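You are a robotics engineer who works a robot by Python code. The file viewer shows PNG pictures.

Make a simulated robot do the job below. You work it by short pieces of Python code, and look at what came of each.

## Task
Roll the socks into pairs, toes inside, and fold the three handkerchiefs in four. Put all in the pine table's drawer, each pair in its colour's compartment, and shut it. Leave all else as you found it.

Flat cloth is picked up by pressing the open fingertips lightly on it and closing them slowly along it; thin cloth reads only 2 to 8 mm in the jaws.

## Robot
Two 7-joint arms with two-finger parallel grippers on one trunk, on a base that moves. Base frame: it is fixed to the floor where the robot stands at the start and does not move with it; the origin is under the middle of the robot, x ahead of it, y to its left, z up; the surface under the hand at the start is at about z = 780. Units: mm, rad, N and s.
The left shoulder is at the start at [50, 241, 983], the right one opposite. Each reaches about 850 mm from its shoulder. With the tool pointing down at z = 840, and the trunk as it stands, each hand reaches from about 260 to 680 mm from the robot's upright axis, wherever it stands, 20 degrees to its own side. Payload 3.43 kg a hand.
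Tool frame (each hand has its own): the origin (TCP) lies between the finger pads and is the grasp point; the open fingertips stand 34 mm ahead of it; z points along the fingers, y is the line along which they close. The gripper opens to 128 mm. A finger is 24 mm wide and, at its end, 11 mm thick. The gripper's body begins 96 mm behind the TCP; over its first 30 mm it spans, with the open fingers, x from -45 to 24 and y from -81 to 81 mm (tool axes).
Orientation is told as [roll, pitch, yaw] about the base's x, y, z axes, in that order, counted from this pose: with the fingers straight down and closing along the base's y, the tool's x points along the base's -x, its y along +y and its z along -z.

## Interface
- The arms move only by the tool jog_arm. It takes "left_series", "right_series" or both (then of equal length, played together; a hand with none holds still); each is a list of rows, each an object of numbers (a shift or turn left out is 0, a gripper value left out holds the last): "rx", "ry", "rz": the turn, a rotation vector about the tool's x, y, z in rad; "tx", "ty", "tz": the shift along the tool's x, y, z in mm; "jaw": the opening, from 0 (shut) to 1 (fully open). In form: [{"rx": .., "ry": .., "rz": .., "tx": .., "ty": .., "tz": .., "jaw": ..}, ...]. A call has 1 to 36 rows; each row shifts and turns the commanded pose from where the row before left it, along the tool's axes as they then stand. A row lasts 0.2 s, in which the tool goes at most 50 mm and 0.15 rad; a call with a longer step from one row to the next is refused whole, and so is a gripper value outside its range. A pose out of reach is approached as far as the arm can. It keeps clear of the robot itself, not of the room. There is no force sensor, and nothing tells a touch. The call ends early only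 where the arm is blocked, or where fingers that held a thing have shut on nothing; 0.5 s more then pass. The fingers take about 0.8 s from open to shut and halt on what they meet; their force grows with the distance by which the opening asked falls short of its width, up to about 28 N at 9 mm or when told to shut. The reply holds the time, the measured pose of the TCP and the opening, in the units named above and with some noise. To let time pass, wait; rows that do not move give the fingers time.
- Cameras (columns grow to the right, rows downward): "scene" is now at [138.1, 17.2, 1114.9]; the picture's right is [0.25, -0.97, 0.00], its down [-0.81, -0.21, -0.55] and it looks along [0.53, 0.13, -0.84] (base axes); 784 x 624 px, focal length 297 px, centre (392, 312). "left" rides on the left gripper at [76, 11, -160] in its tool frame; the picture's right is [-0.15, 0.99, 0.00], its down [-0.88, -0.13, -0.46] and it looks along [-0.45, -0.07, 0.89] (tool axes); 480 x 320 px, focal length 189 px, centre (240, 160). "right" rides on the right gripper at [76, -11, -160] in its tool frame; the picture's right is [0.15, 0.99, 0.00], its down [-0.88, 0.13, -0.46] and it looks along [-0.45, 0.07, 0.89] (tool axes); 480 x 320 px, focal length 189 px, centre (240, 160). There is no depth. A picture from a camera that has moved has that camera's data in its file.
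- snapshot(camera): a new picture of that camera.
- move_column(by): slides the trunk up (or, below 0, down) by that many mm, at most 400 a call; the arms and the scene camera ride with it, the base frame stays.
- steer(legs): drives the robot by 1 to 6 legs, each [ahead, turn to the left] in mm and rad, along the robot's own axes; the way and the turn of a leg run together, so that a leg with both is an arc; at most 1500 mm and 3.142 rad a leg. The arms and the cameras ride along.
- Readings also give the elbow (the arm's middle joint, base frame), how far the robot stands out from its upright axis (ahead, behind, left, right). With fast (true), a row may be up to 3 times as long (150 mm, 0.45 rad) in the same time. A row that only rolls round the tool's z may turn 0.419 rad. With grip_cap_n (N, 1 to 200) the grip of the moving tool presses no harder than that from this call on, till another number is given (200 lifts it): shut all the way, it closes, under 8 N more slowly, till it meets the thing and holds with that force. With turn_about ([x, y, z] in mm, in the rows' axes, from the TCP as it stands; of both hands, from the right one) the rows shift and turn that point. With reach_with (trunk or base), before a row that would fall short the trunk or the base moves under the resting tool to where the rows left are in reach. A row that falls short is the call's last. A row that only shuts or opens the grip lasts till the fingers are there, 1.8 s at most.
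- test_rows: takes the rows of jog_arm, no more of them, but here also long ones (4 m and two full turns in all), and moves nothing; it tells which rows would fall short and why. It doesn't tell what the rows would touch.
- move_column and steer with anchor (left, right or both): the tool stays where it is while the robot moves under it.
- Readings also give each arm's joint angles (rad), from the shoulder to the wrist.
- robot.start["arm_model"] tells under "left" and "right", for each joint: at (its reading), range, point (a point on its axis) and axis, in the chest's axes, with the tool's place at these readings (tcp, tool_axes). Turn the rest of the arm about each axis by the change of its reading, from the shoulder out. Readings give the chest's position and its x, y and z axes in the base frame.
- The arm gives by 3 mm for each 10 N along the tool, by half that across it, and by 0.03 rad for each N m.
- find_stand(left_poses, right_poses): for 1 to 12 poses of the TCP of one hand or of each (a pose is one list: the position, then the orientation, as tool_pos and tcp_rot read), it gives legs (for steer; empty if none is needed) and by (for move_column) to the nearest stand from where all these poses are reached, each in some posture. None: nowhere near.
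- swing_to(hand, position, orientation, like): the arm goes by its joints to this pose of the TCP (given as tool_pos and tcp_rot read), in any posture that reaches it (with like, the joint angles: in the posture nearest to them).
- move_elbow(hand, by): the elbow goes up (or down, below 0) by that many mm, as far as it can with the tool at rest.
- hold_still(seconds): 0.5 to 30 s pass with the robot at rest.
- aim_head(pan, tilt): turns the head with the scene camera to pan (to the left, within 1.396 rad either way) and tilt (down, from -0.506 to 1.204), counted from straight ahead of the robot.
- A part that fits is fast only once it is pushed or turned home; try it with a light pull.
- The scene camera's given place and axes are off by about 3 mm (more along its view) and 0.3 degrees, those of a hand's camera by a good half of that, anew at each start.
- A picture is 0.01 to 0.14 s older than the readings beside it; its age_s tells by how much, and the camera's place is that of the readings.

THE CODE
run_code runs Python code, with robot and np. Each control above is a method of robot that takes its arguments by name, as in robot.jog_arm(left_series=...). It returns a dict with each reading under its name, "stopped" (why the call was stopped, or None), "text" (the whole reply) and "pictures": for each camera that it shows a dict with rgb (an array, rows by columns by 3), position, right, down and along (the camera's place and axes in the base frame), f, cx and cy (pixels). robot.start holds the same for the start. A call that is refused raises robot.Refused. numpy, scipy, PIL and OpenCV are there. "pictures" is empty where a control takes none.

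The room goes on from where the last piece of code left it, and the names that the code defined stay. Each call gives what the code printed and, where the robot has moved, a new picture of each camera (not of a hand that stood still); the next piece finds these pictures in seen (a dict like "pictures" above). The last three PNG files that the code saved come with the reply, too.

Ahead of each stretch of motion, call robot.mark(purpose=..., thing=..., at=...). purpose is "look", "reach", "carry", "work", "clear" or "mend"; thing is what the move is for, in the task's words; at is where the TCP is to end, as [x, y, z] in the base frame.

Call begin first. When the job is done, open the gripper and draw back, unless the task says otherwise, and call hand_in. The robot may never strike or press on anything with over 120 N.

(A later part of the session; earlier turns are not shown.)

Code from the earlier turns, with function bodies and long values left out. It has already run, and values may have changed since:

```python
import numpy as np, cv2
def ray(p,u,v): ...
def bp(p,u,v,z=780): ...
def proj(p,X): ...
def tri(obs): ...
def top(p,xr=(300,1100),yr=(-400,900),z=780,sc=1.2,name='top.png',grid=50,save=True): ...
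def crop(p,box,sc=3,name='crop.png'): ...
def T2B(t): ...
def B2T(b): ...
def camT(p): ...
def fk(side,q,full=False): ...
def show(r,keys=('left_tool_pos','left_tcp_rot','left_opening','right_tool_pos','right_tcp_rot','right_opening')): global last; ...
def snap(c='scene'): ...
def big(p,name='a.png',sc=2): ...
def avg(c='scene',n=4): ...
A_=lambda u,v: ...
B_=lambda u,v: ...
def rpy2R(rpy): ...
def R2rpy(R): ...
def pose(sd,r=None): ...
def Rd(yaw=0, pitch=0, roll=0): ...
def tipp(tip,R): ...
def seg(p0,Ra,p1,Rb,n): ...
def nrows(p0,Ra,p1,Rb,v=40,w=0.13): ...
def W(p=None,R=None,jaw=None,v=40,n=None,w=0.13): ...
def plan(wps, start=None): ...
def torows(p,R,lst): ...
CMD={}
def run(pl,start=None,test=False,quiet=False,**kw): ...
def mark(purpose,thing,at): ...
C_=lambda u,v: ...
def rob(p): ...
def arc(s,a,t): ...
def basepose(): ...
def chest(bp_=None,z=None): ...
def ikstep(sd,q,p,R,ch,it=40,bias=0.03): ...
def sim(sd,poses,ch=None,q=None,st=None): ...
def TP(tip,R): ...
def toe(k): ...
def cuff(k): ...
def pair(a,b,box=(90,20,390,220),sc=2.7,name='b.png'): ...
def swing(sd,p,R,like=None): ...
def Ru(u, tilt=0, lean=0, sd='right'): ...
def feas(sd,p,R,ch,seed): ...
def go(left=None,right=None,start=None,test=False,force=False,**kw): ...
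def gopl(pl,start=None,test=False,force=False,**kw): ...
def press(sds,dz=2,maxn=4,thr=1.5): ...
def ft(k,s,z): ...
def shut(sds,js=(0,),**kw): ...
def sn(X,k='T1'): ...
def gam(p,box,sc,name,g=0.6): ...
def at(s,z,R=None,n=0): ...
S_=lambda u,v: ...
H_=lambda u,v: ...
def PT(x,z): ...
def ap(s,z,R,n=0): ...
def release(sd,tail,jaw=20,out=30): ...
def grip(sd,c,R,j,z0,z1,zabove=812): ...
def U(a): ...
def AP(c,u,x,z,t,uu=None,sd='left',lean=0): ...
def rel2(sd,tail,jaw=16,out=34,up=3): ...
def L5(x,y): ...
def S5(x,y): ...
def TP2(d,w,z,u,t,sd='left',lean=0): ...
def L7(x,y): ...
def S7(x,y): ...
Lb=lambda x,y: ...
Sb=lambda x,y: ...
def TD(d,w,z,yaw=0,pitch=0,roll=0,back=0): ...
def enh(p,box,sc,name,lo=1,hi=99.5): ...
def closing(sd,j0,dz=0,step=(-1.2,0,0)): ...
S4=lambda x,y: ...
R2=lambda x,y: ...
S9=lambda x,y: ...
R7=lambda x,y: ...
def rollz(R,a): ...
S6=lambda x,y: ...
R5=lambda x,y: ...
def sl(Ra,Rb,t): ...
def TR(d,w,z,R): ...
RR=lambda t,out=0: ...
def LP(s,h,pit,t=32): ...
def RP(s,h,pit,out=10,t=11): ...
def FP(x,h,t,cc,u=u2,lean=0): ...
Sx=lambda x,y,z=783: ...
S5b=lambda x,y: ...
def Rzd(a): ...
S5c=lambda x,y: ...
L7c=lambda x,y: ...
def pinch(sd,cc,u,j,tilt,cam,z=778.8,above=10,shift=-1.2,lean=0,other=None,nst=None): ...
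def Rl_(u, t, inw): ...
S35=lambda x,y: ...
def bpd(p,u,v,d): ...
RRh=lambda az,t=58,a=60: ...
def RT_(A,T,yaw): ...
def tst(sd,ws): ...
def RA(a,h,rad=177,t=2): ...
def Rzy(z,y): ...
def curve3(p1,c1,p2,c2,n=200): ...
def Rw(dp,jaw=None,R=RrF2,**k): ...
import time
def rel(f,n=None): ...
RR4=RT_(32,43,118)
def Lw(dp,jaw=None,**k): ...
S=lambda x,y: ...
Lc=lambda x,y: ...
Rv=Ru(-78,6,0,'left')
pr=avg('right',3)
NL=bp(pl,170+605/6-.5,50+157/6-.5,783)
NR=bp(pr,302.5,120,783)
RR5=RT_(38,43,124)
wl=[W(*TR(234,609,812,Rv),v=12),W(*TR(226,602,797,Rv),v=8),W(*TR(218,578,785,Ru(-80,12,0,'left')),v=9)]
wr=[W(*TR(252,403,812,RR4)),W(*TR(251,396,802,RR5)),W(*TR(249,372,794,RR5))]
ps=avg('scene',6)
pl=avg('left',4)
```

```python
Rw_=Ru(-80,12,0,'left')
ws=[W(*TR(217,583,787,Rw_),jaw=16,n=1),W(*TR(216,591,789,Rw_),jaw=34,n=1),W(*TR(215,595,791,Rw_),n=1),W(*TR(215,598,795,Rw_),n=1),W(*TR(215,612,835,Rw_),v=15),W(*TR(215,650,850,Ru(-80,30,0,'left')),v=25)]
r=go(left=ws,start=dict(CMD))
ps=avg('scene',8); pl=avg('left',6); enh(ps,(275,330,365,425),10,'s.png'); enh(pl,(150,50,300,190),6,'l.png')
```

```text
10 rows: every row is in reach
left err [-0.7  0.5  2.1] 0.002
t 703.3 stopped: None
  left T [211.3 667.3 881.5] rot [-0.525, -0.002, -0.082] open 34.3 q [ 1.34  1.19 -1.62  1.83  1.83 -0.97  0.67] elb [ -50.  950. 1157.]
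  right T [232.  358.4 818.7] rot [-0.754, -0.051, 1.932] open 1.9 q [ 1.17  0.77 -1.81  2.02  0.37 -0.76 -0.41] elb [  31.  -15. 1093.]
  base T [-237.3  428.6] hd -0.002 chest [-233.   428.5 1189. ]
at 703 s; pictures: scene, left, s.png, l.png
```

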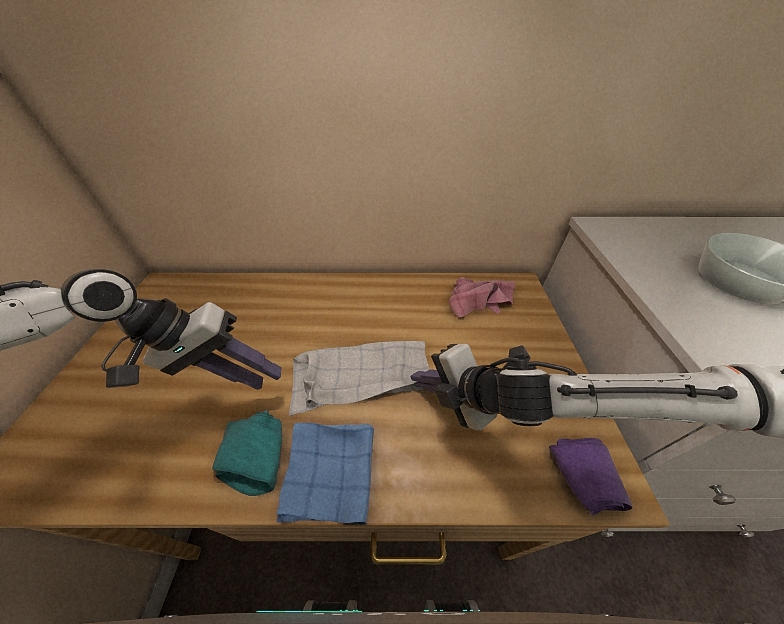

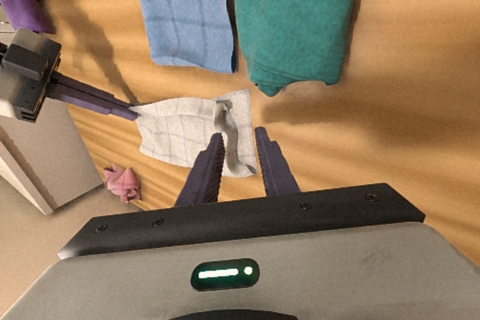

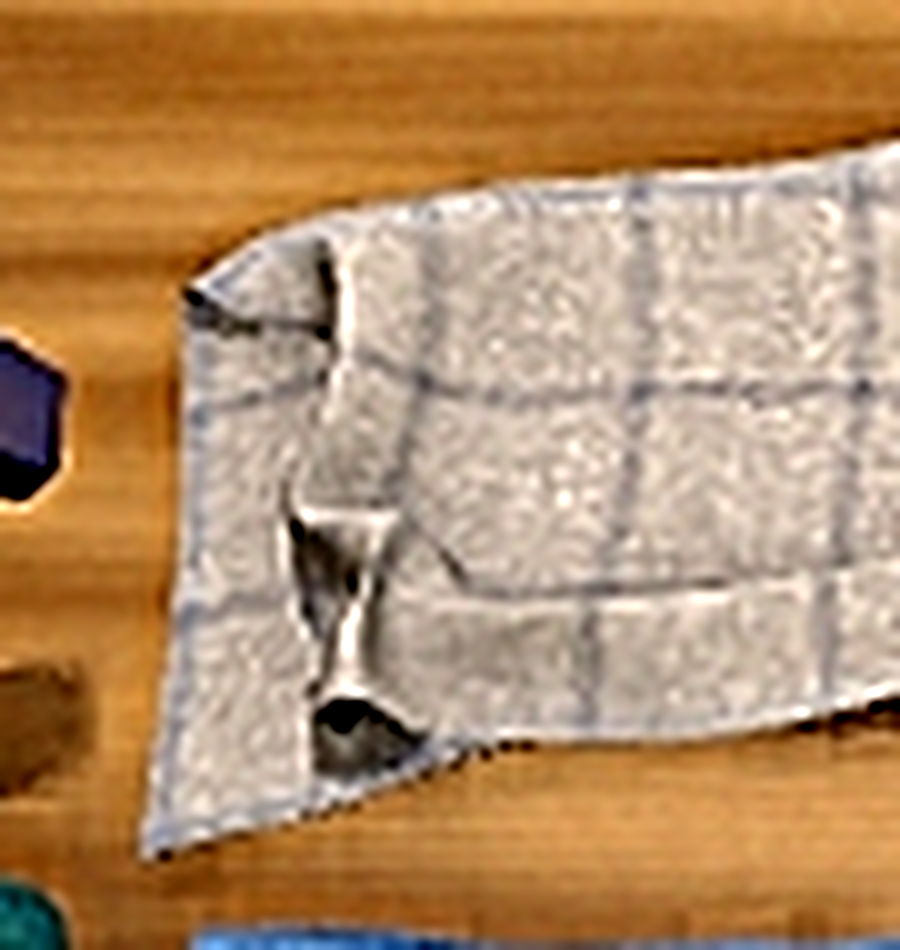

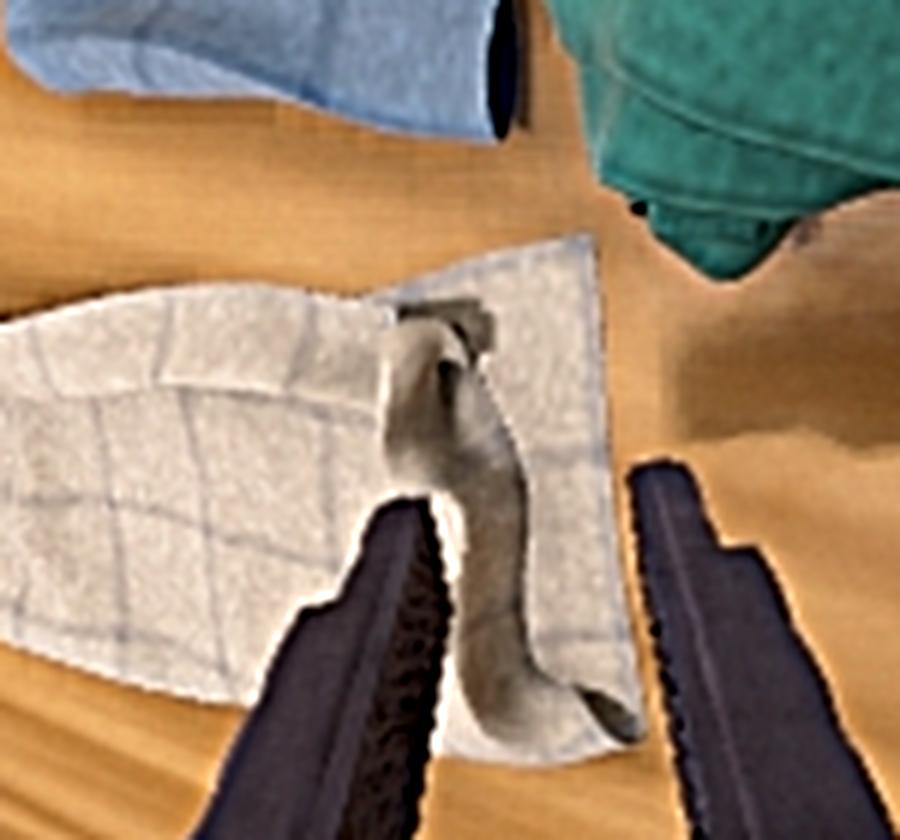

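```python
RRh2=RT_(75,20,84)
wr=[W(*TR(256,380,850,RT_(45,38,118)),v=25),W(*TR(280,395,990,RT_(60,28,100)),v=40),W(*TR(290,380,1120,RT_(72,22,88)),v=40),W(*TR(290,350,1178,RRh2),v=20)]
wl=[W(*TR(200,672,860,Ru(-80,34,0,'left')),jaw=27),W(*TR(190,660,900,RT_(-70,45,-15))),W(*TR(180,640,930,RT_(-62,58,-45))),W(*TR(175,620,945,RT_(-58,66,-58)))]
mark('mend','white handkerchief',(287,339,1210))
r=go(left=wl,right=wr,start=dict(CMD))
time.sleep(1.8)
ps=avg('scene',4); pl=avg('left',3); pr=avg('right',3); enh(ps,(370,130,560,400),3.8,'s.png'); big(pl,'l.png',2); big(pr,'r.png',2)
```

```text
17 rows: every row is in reach
left err [-0.6 -0.5  2.2] 0.007
right err [-0.3  0.5 -0.2] 0.011
t 708.0 stopped: None
  left T [158.  645.9 961. ] rot [-0.005, -1.147, -1.26] open 27.4 q [ 1.14  1.63 -1.66  2.23  2.76 -0.31 -1.64] elb [-181.  980. 1187.]
  right T [ 286.7  339.3 1209.7] rot [-0.065, -0.346, 1.23] open 1.9 q [ 1.99  0.47 -1.45  1.27  2.   -1.65 -0.56] elb [  75.   63. 1308.]
  base T [-237.3  428.6] hd -0.002 chest [-233.   428.7 1189. ]
at 711 s; pictures: scene, right, left, s.png, l.png, r.png
```

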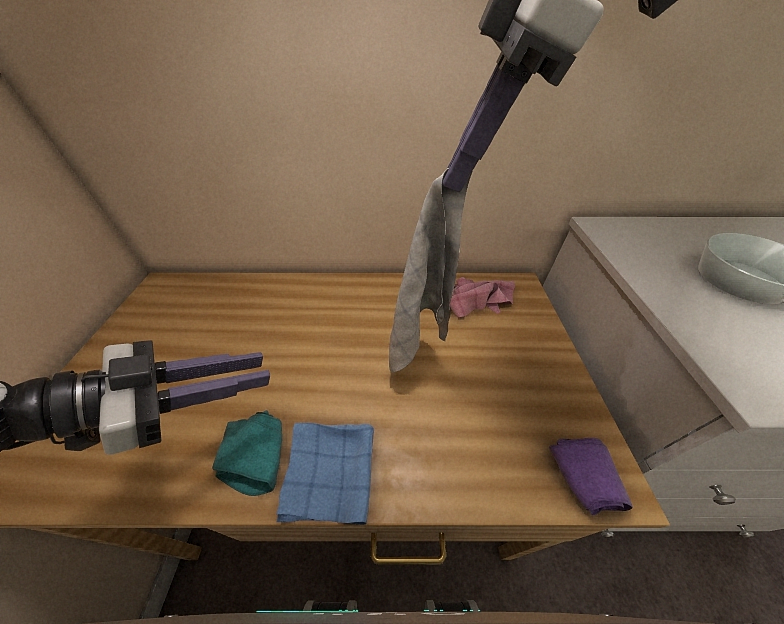

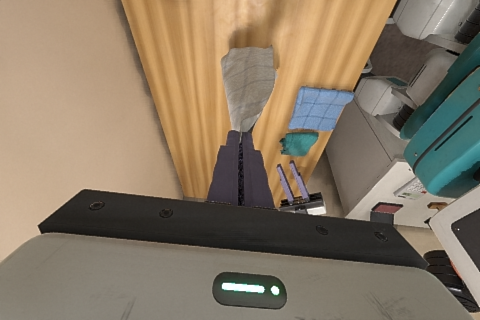

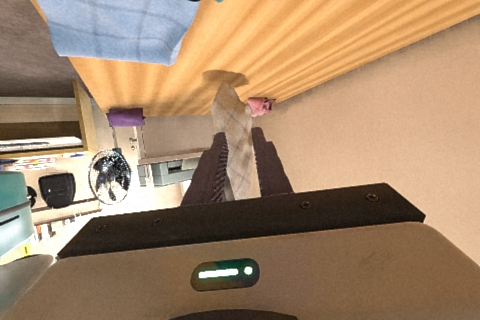

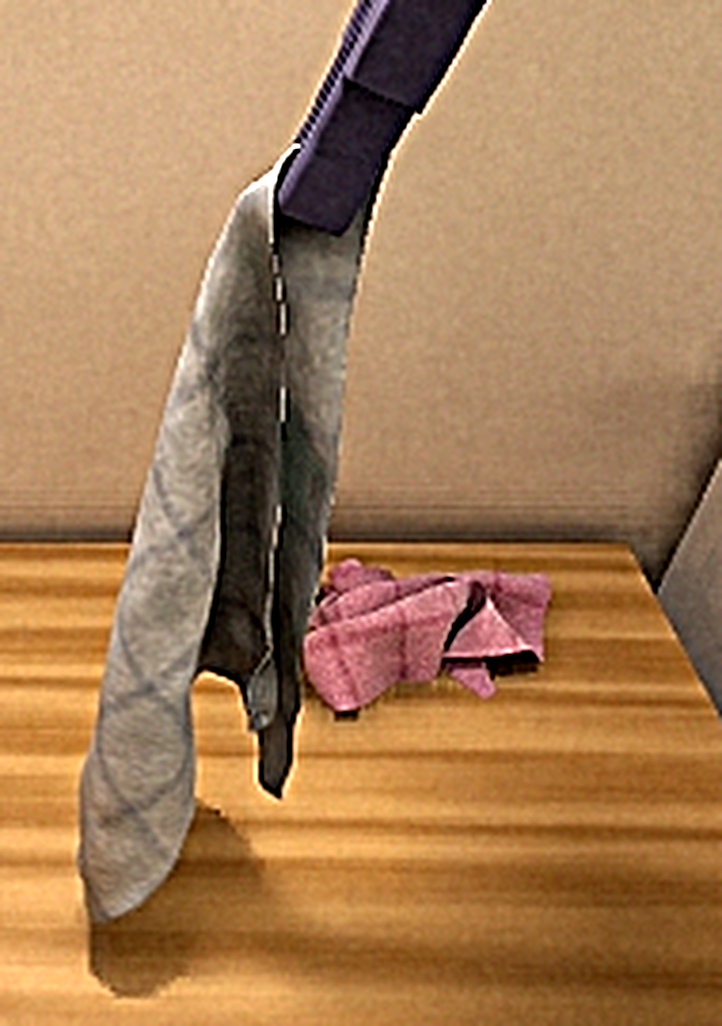

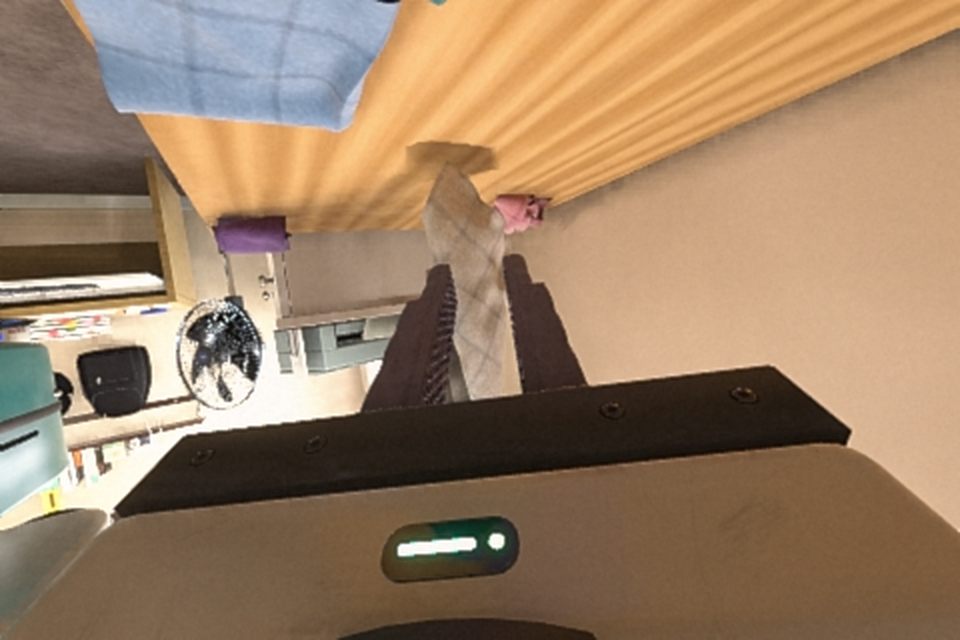

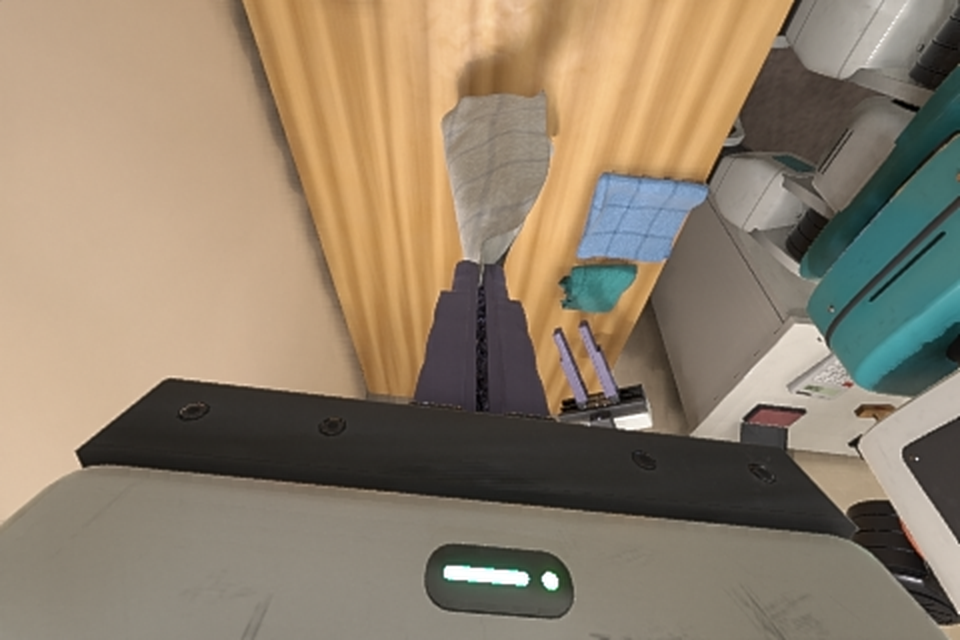

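```python
ps=avg('scene',12); enh(ps,(410,270,470,350),13,'s.png'); gam(ps,(410,270,470,350),13,'s2.png')
```

```text
at 711 s; pictures: s.png, s2.png
```

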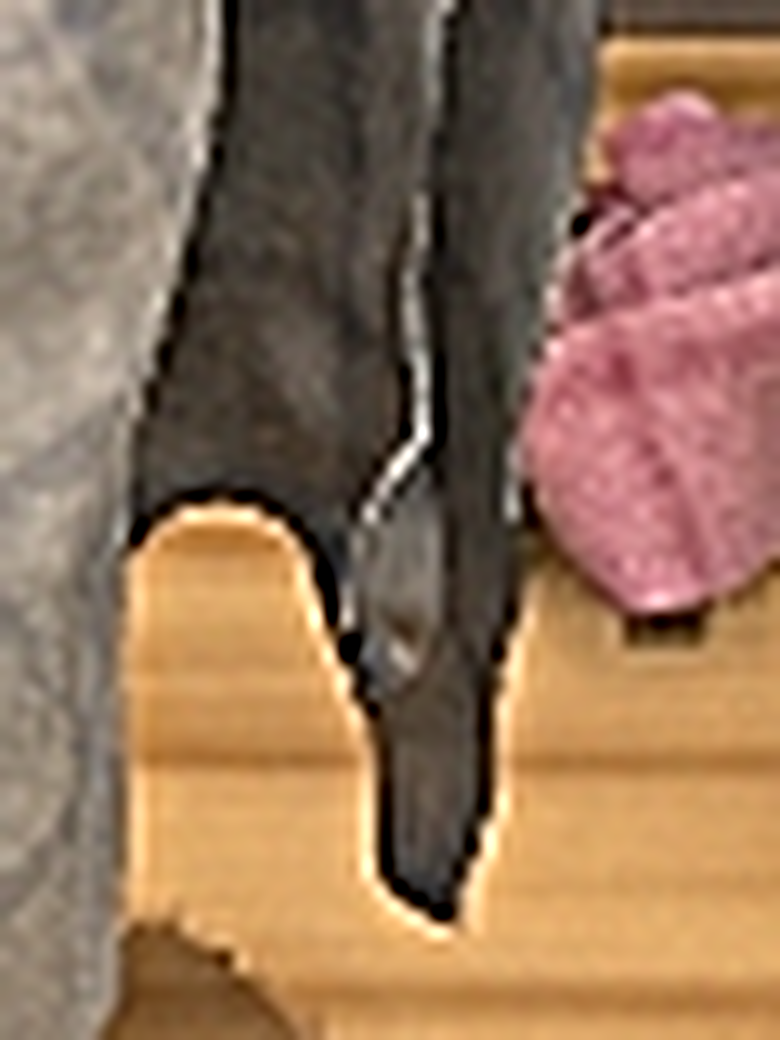

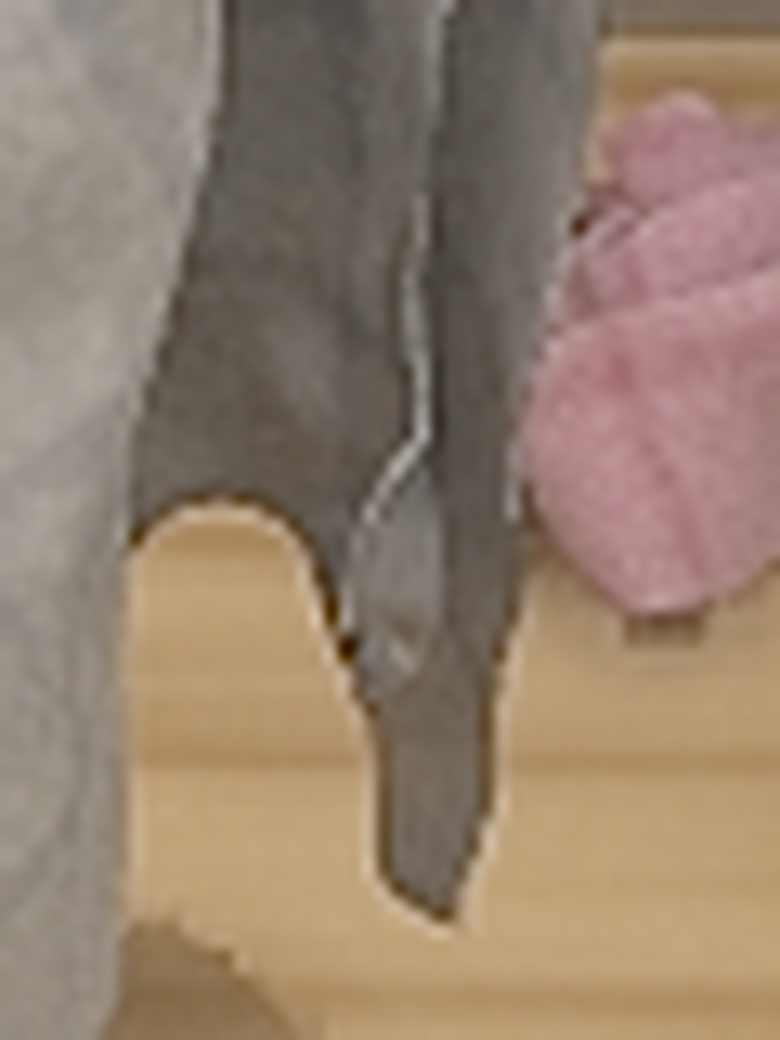

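```python
RLb=RT_(-42,84,-42)
wr=[W(*TR(294,365,1180,RT_(50,20,59)),w=0.1),W(*TR(298,380,1182,RT_(25,20,34)),w=0.1),W(*TR(298,381,1182,RT_(23,20,32)),n=2)]
wl=[W(*TR(178,560,950,RT_(-50,76,-50))),W(*TR(190,490,955,RLb)),W(*TR(194,485,955,RLb))]
r=go(left=wl,right=wr,start=dict(CMD))
time.sleep(1.8)
ps=avg('scene',8); pl=avg('left',6); pr=avg('right',3); enh(ps,(360,250,450,380),7.5,'s.png'); enh(pl,(180,40,300,190),6.5,'l.png')
```

```text
12 rows: left hand would fall short: row 2, 3, 4, 5, 6, 7, 8, 9, 10, 12 (row 2: joint 5 at its end (1 is at the shoulder); short by 9.0 mm and 0.035 rad; another posture of the arm reaches the last pose; with reach_with the robot looks for a place from which the rows are in reach)
Traceback (most recent call last):
  File "code291", line 4, in <module>
    r=go(left=wl,right=wr,start=dict(CMD))
  File "code30", line 5, in go
    return gopl(plan(w,start),start,test,force,**kw)
  File "code30", line 9, in gopl
    if 'short' in r['text'] and not force: raise RuntimeError('not in reach')
                                           ^^^^^^^^^^^^^^^^^^^^^^^^^^^^^^^^^^
RuntimeError: not in reach
at 711 s; pictures: scene
```

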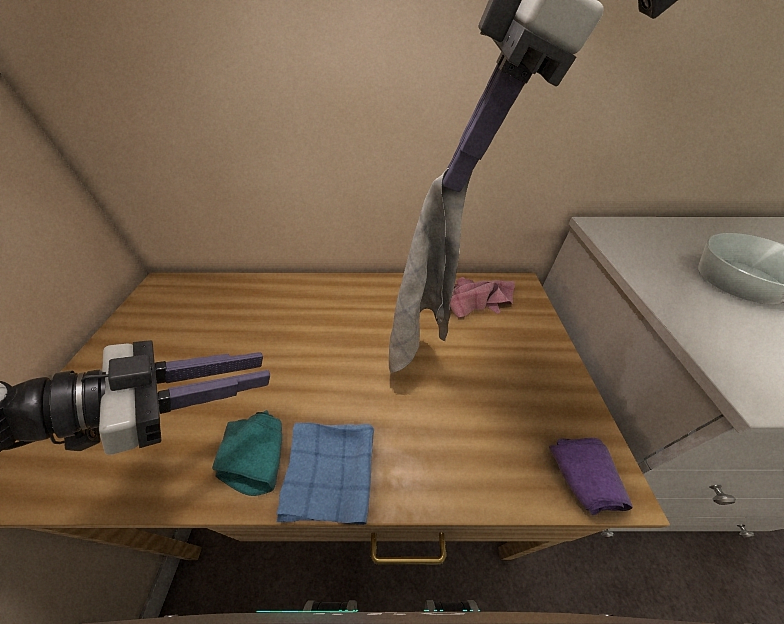

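```python
for (A,T,w,z) in [(-60,76,570,950),(-62,84,570,960),(-58,84,590,950),(-66,80,560,950),(-55,88,600,960),(-56,78,600,945)]:
    ws=[W(*TR(178,w,z,RT_(A,T,A))),W(*TR(190,490,955,RLb)),W(*TR(194,485,955,RLb))]
    n,t=tst('left',ws); print(A,T,w,z,n,t[:130])
```

```text
-60 76 570 950 6 left hand would fall short: row 1, 2, 3, 4, 5, 6 (row 1: joint 3, 5 at its end (1 is at the shoulder); short by 8.0 mm and 0.035 r
-62 84 570 960 7 left hand would fall short: row 1, 2, 3, 4, 5, 6, 7 (row 1: joint 5 at its end (1 is at the shoulder); short by 11.0 mm and 0.07 r
-58 84 590 950 7 left hand would fall short: row 1, 2, 3, 4, 5, 6, 7 (row 1: joint 5 at its end (1 is at the shoulder); short by 7.0 mm and 0.07 ra
-66 80 560 950 8 left hand would fall short: row 1, 2, 3, 4, 5, 6, 7, 8 (row 1: joint 5 at its end (1 is at the shoulder); short by 8.0 mm and 0.03
-55 88 600 960 7 left hand would fall short: row 1, 2, 3, 4, 5, 6, 7 (row 1: joint 5 at its end (1 is at the shoulder); short by 5.0 mm and 0.105 r
-56 78 600 945 6 left hand would fall short: row 1, 2, 3, 4, 5, 6 (row 1: joint 5 at its end (1 is at the shoulder); short by 7.0 mm and 0.07 rad;
at 711 s; pictures: scene
```

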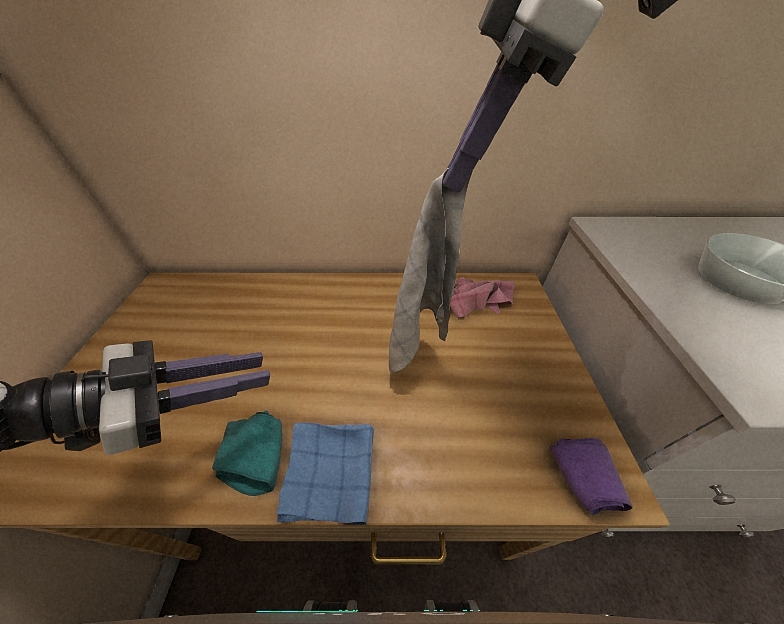

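```python
pT,RTg=TR(192,488,955,RLb); ch=chest()
q1,e,a,el=ikstep('left',[1.2,0.8,-2.0,2.3,2.4,1.1,-1.3],pT,RTg,ch); print(q1.round(2),e,a)
q0=np.array(last['left_joint angles'])
for f in np.linspace(0,1,6):
    p_,R_=fk('left',q0+(q1-q0)*f); P_=ch[0]+ch[1]@p_; RR_=ch[1]@R_; print((P_+RR_[:,2]*34).round(), (P_+RR_@np.array([76,11,-160])).round())
r=go(right=wr,start=dict(CMD))
r=swing('left',pT,RTg,like=q1)
time.sleep(1.0)
ps=avg('scene',8); pl=avg('left',6); pr=avg('right',3); enh(ps,(360,250,450,380),7.5,'s.png'); enh(pl,(180,40,300,190),6.5,'l.png')
```

```text
[ 1.17  1.08 -2.09  2.36  2.07  0.81 -1.09] 0.0054294411079293765 1.0307810975635627e-05
[174. 621. 947.] [ 72. 803. 958.]
[188. 598. 919.] [ 73. 772. 935.]
[198. 573. 907.] [ 72. 739. 918.]
[203. 545. 909.] [ 68. 704. 906.]
[202. 515. 926.] [ 61. 667. 900.]
[192. 488. 955.] [ 50. 631. 900.]
12 rows: every row is in reach
right err [-0.  -0.1 -0.5] 0.009
t 713.3 stopped: None
  left T [158.  645.6 961.1] rot [-0.005, -1.147, -1.26] open 27.4 q [ 1.14  1.64 -1.66  2.23  2.75 -0.31 -1.63] elb [-182.  980. 1186.]
  right T [ 287.3  376.3 1213.4] rot [-0.059, -0.346, 0.321] open 1.9 q [ 2.16  0.36 -1.62  1.4   1.87 -1.54  0.5 ] elb [  64.   97. 1352.]
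  base T [-237.3  428.6] hd -0.002 chest [-233.   428.7 1188.1]
t 715.4 stopped: None
  left T [166.6 510.7 958.5] rot [0.023, -1.464, -1.014] open 27.4 q [ 1.12  1.1  -2.03  2.36  2.07  0.78 -1.11] elb [ -43.  937. 1113.]
  right T [ 287.4  376.4 1213.5] rot [-0.059, -0.346, 0.321] open 1.9 q [ 2.16  0.36 -1.62  1.4   1.87 -1.54  0.5 ] elb [  64.   97. 1353.]
  base T [-237.3  428.6] hd -0.002 chest [-233.1  428.7 1188.8]
at 716 s; pictures: scene, right, left, s.png, l.png
```

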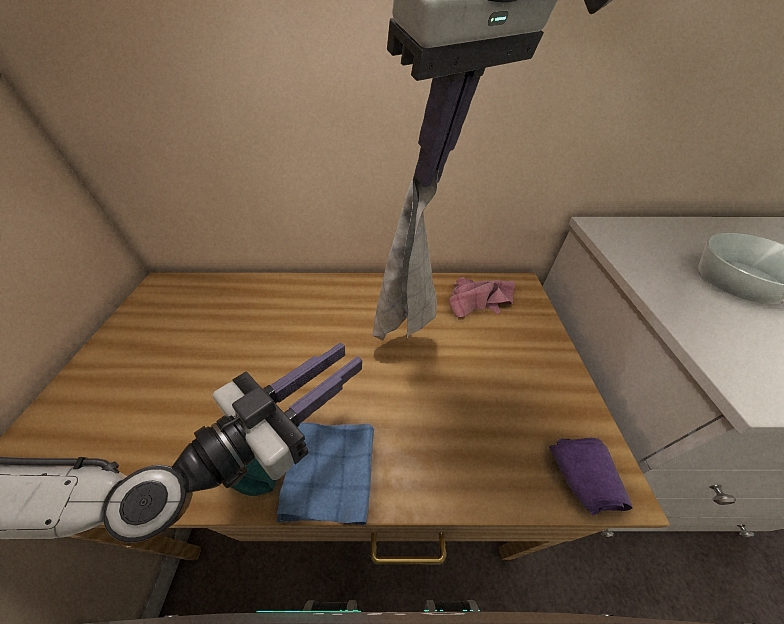

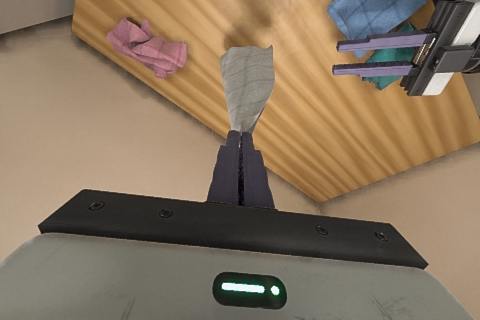

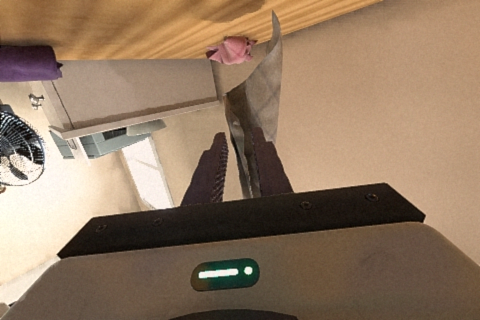

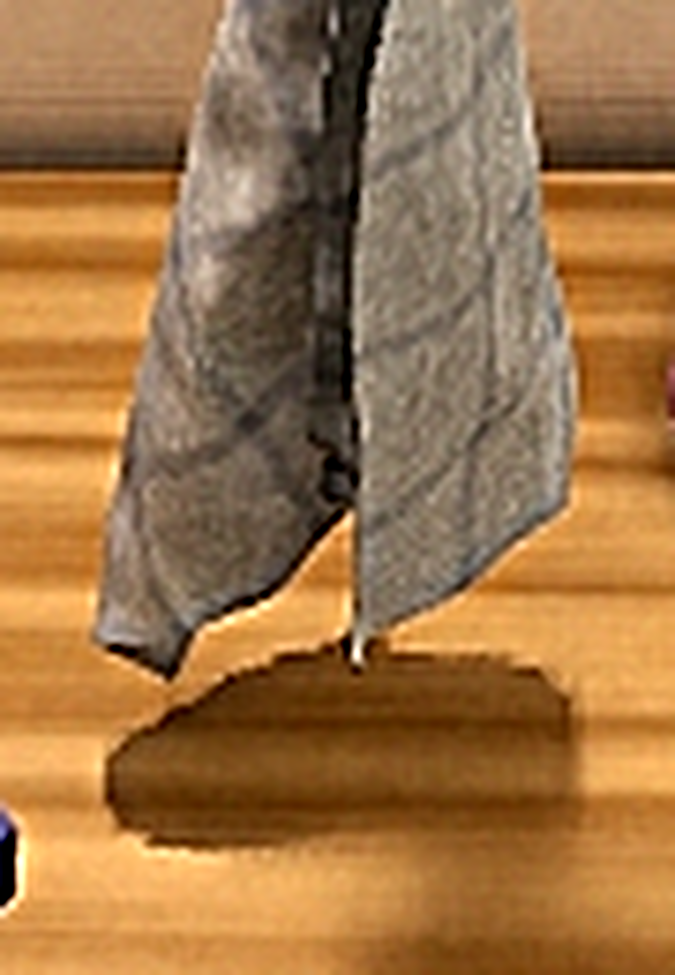

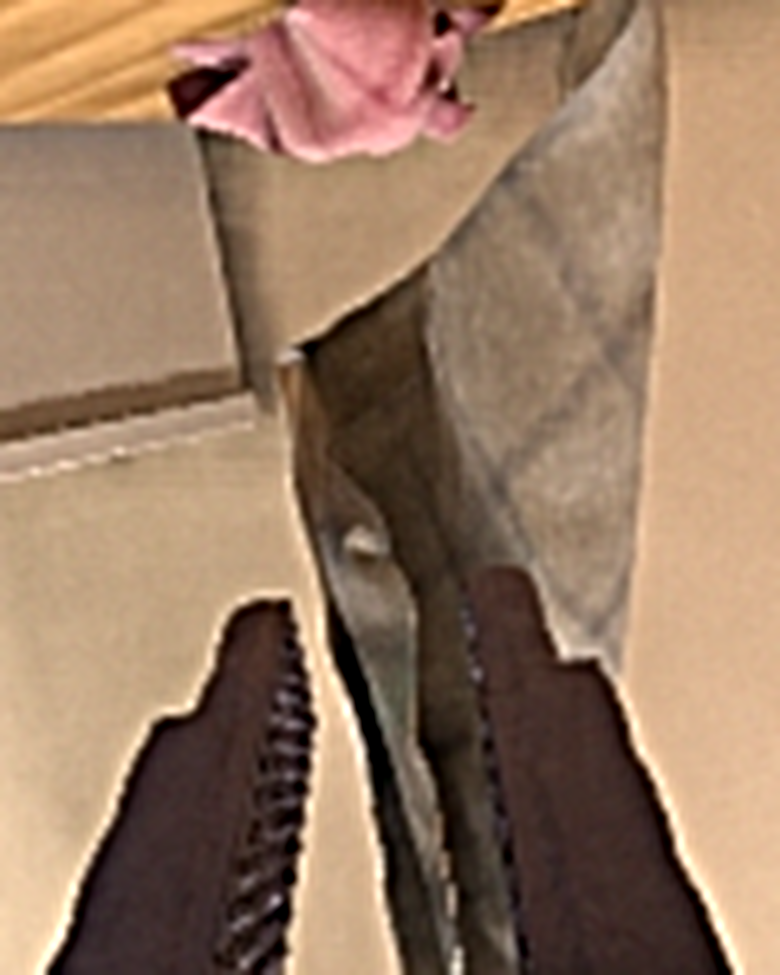

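```python
Sx_=lambda x,y:(ps,360+x/7.5-.5,250+y/7.5-.5); Lx=lambda x,y:(pl,180+x/6.5-.5,40+y/6.5-.5)
print('B',tri([Sx_(357,665),Lx(283,358)]))
print('knot',tri([Sx_(340,470),Lx(365,540)]))
print('knot2',tri([Sx_(345,500),Lx(345,500)]))
print('hemK',tri([Sx_(325,300),Lx(415,720)]))
print('bottom',tri([Sx_(172,678),(pl,274,9)]))
gam(pl,(205,80,275,170),11,'l.png'); gam(ps,(385,280,425,345),14,'s.png')
```

```text
B (array([264.33457442, 397.44301123, 907.13655548]), [array([0.6, 0.8]), array([1.1, 0.4])])
knot (array([281.3666556 , 400.96879455, 956.38321563]), [array([1.5, 1.7]), array([2.2, 0.9])])
knot2 (array([280.03333641, 398.78422053, 946.0303386 ]), [array([1.9, 2.2]), array([2.9, 1.2])])
hemK (array([ 284.63508403,  405.70427749, 1007.43036344]), [array([1.6, 1.6]), array([1.9, 0.8])])
bottom (array([347.42884932, 447.53599178, 800.29853658]), [array([0.2, 0.3]), array([0.5, 0.2])])
at 716 s; pictures: l.png, s.png
```

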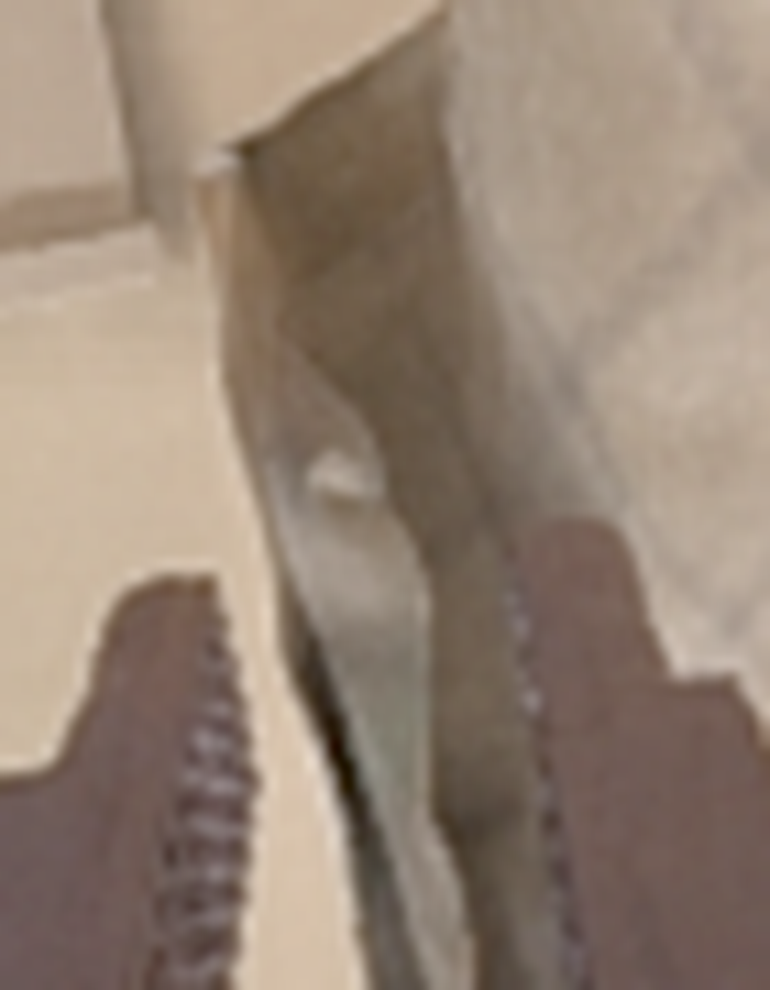

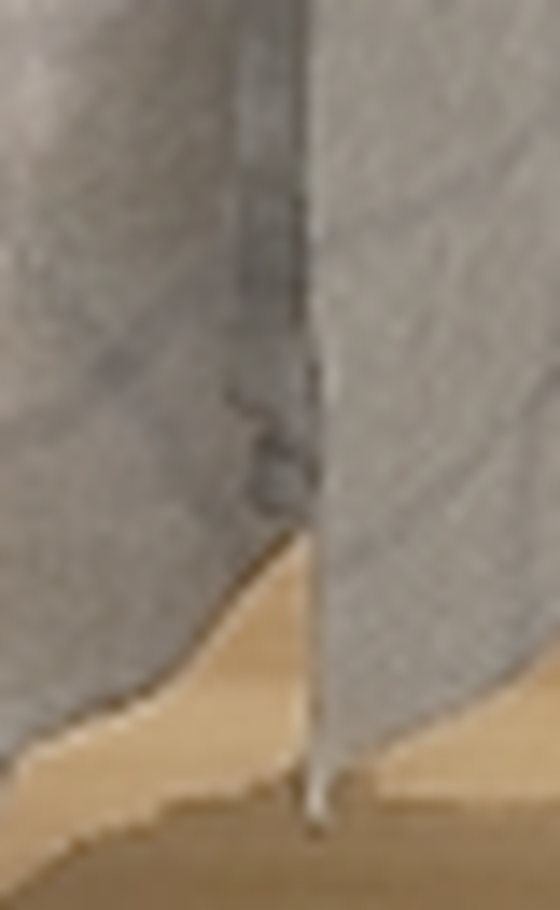

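```python
p,R=pose('left'); tip=p+R[:,2]*34
cs=[(360+x/7.5-.5,250+y/7.5-.5) for x,y in [(357,660),(357,560),(358,470),(358,380),(362,250)]]
cl=[(180+x/6.5-.5,40+y/6.5-.5) for x,y in [(283,358),(292,470),(330,620),(365,760),(395,960)]]
Hb=curve3(ps,cs,pl,cl); print(((Hb-tip)@R).round())
for k in [(281.4,401,956.4),(284.6,405.7,1007)]: print(((np.array(k)-tip)@R).round())
print(R.round(2))
print('panel edge',tri([Sx_(105,630),Lx(660,60)]))
```

```text
(407.1, 337.5) [259.3 399.1 917.4] 0.01
(407.1, 324.2) [258.6 400.4 954.3] 0.11
(407.2, 312.2) [260.5 401.2 982.3] 0.1
(407.2, 300.2) [ 262.3  402.1 1007.9] 0.04
(407.8, 282.8) [ 261.4  402.6 1044.8] 0.09
[[  25.  -21.  113.]
 [ -11.  -20.  108.]
 [ -39.  -18.  106.]
 [ -65.  -16.  104.]
 [-101.  -17.   99.]]
[-15.  -4. 124.]
[-65.   1. 118.]
[[-0.08  0.67  0.74]
 [ 0.07  0.74 -0.67]
 [-0.99  0.   -0.11]]
panel edge (array([322.58008416, 466.83423316, 856.2777303 ]), [array([-0.8, -0.8]), array([-1.5, -0.6])])
at 716 s; pictures: none, as the robot has not moved
```

```python
tgK=tip+R@np.array([-13,-10,143.]); errL=tip-(CMD['left'][0]+RLb[:,2]*34); tgK=tgK-errL; ax=RLb[:,2]
mark('mend','white handkerchief',tipp(tgK,RLb))
r=go(left=[W(*TR(*(tgK-ax*55),RLb),jaw=40,v=30),W(*TR(*tgK,RLb),v=13)],start=dict(CMD))
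pl=avg('left',4); ps=avg('scene',4); gam(pl,(190,70,300,180),8,'l.png'); gam(ps,(360,270,450,350),10,'s.png')
```

```text
8 rows: every row is in reach
left err [-0.3 -0.   0.2] 0.006
t 717.9 stopped: None
  left T [266.4 407.  956.4] rot [0.021, -1.464, -1.016] open 40.3 q [ 1.22  0.65 -1.91  2.02  2.42  0.79 -1.18] elb [  58.  842. 1093.]
  right T [ 287.1  376.7 1213.8] rot [-0.059, -0.346, 0.321] open 1.9 q [ 2.16  0.36 -1.61  1.4   1.88 -1.54  0.5 ] elb [  64.   97. 1352.]
  base T [-237.3  428.6] hd -0.002 chest [-233.   428.7 1188.1]
at 718 s; pictures: scene, left, l.png, s.png
```

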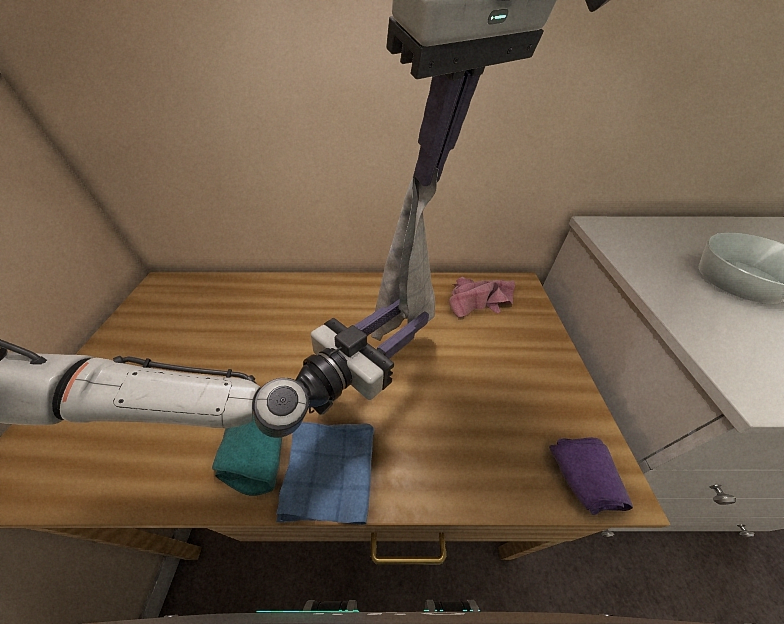

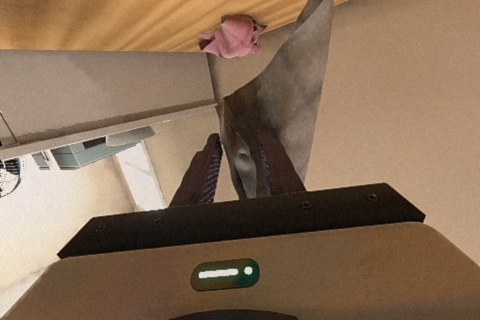

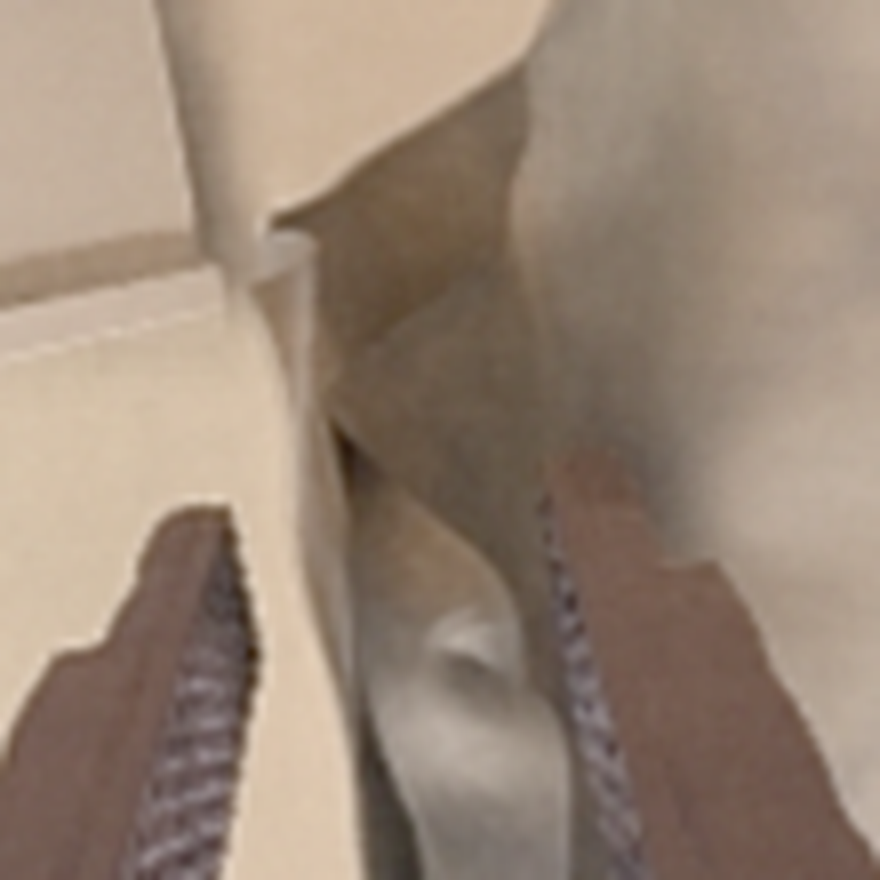

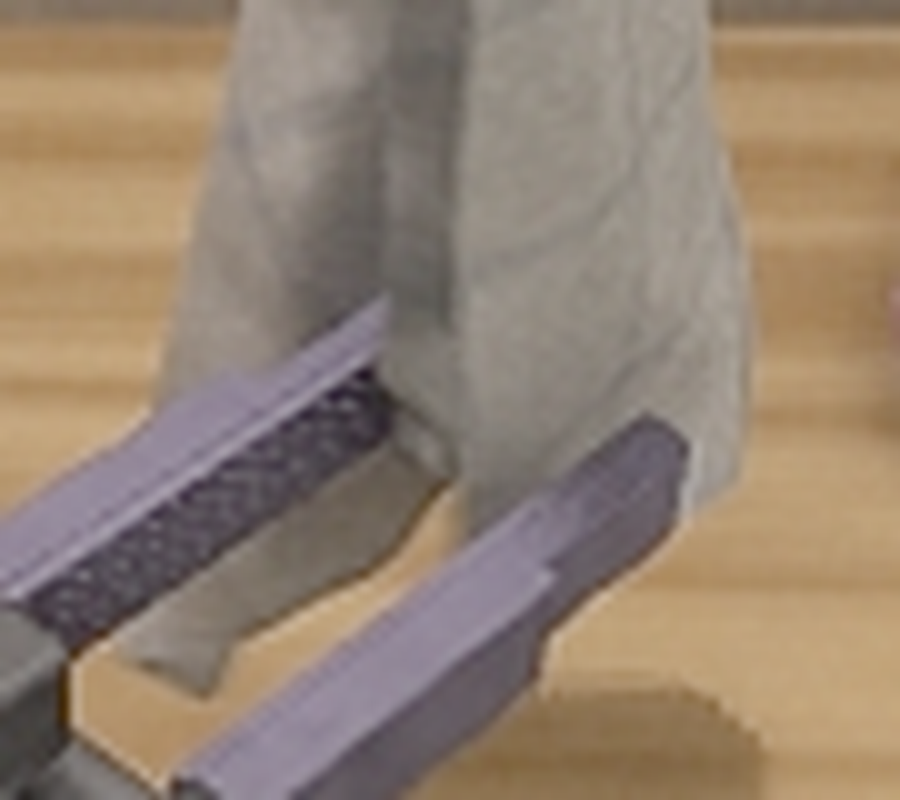

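```python
dn=np.array([-0.06,0.07,-0.995])
r=go(left=[W(*TR(*(tgK+dn*1.3),RLb),jaw=16,n=1),W(*TR(*(tgK+dn*2.6),RLb),jaw=2,n=1),W(*TR(*(tgK+dn*2.6),RLb),jaw=2,n=1)],start=dict(CMD))
r=go(left=[W(*TR(*(tgK+dn*22),RLb),v=6)],start=dict(CMD))
pl=avg('left',4); ps=avg('scene',4); gam(pl,(190,70,300,180),8,'l.png'); gam(ps,(360,270,450,350),10,'s.png')
```

```text
3 rows: every row is in reach
left err [ 0.  -0.4  0.2] 0.006
t 721.3 stopped: None
  left T [266.6 406.7 953.8] rot [0.024, -1.464, -1.018] open 2.6 q [ 1.21  0.65 -1.91  2.01  2.41  0.79 -1.18] elb [  58.  842. 1091.]
  right T [ 287.2  376.6 1213.6] rot [-0.059, -0.346, 0.321] open 1.9 q [ 2.16  0.36 -1.62  1.4   1.88 -1.54  0.5 ] elb [  64.   97. 1352.]
  base T [-237.3  428.6] hd -0.002 chest [-233.   428.6 1188.1]
4 rows: every row is in reach
left err [ 1.4 -1.1  6.7] 0.014
t 722.5 stopped: None
  left T [266.8 407.4 941. ] rot [0.063, -1.478, -1.056] open 2.6 q [ 1.17  0.64 -1.9   1.97  2.34  0.78 -1.15] elb [  54.  840. 1081.]
  right T [ 287.   376.9 1209.6] rot [-0.058, -0.339, 0.321] open 1.9 q [ 2.15  0.35 -1.62  1.4   1.88 -1.54  0.5 ] elb [  65.   98. 1351.]
  base T [-237.3  428.6] hd -0.002 chest [-233.   428.7 1188.1]
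at 723 s; pictures: scene, right, left, l.png, s.png
```

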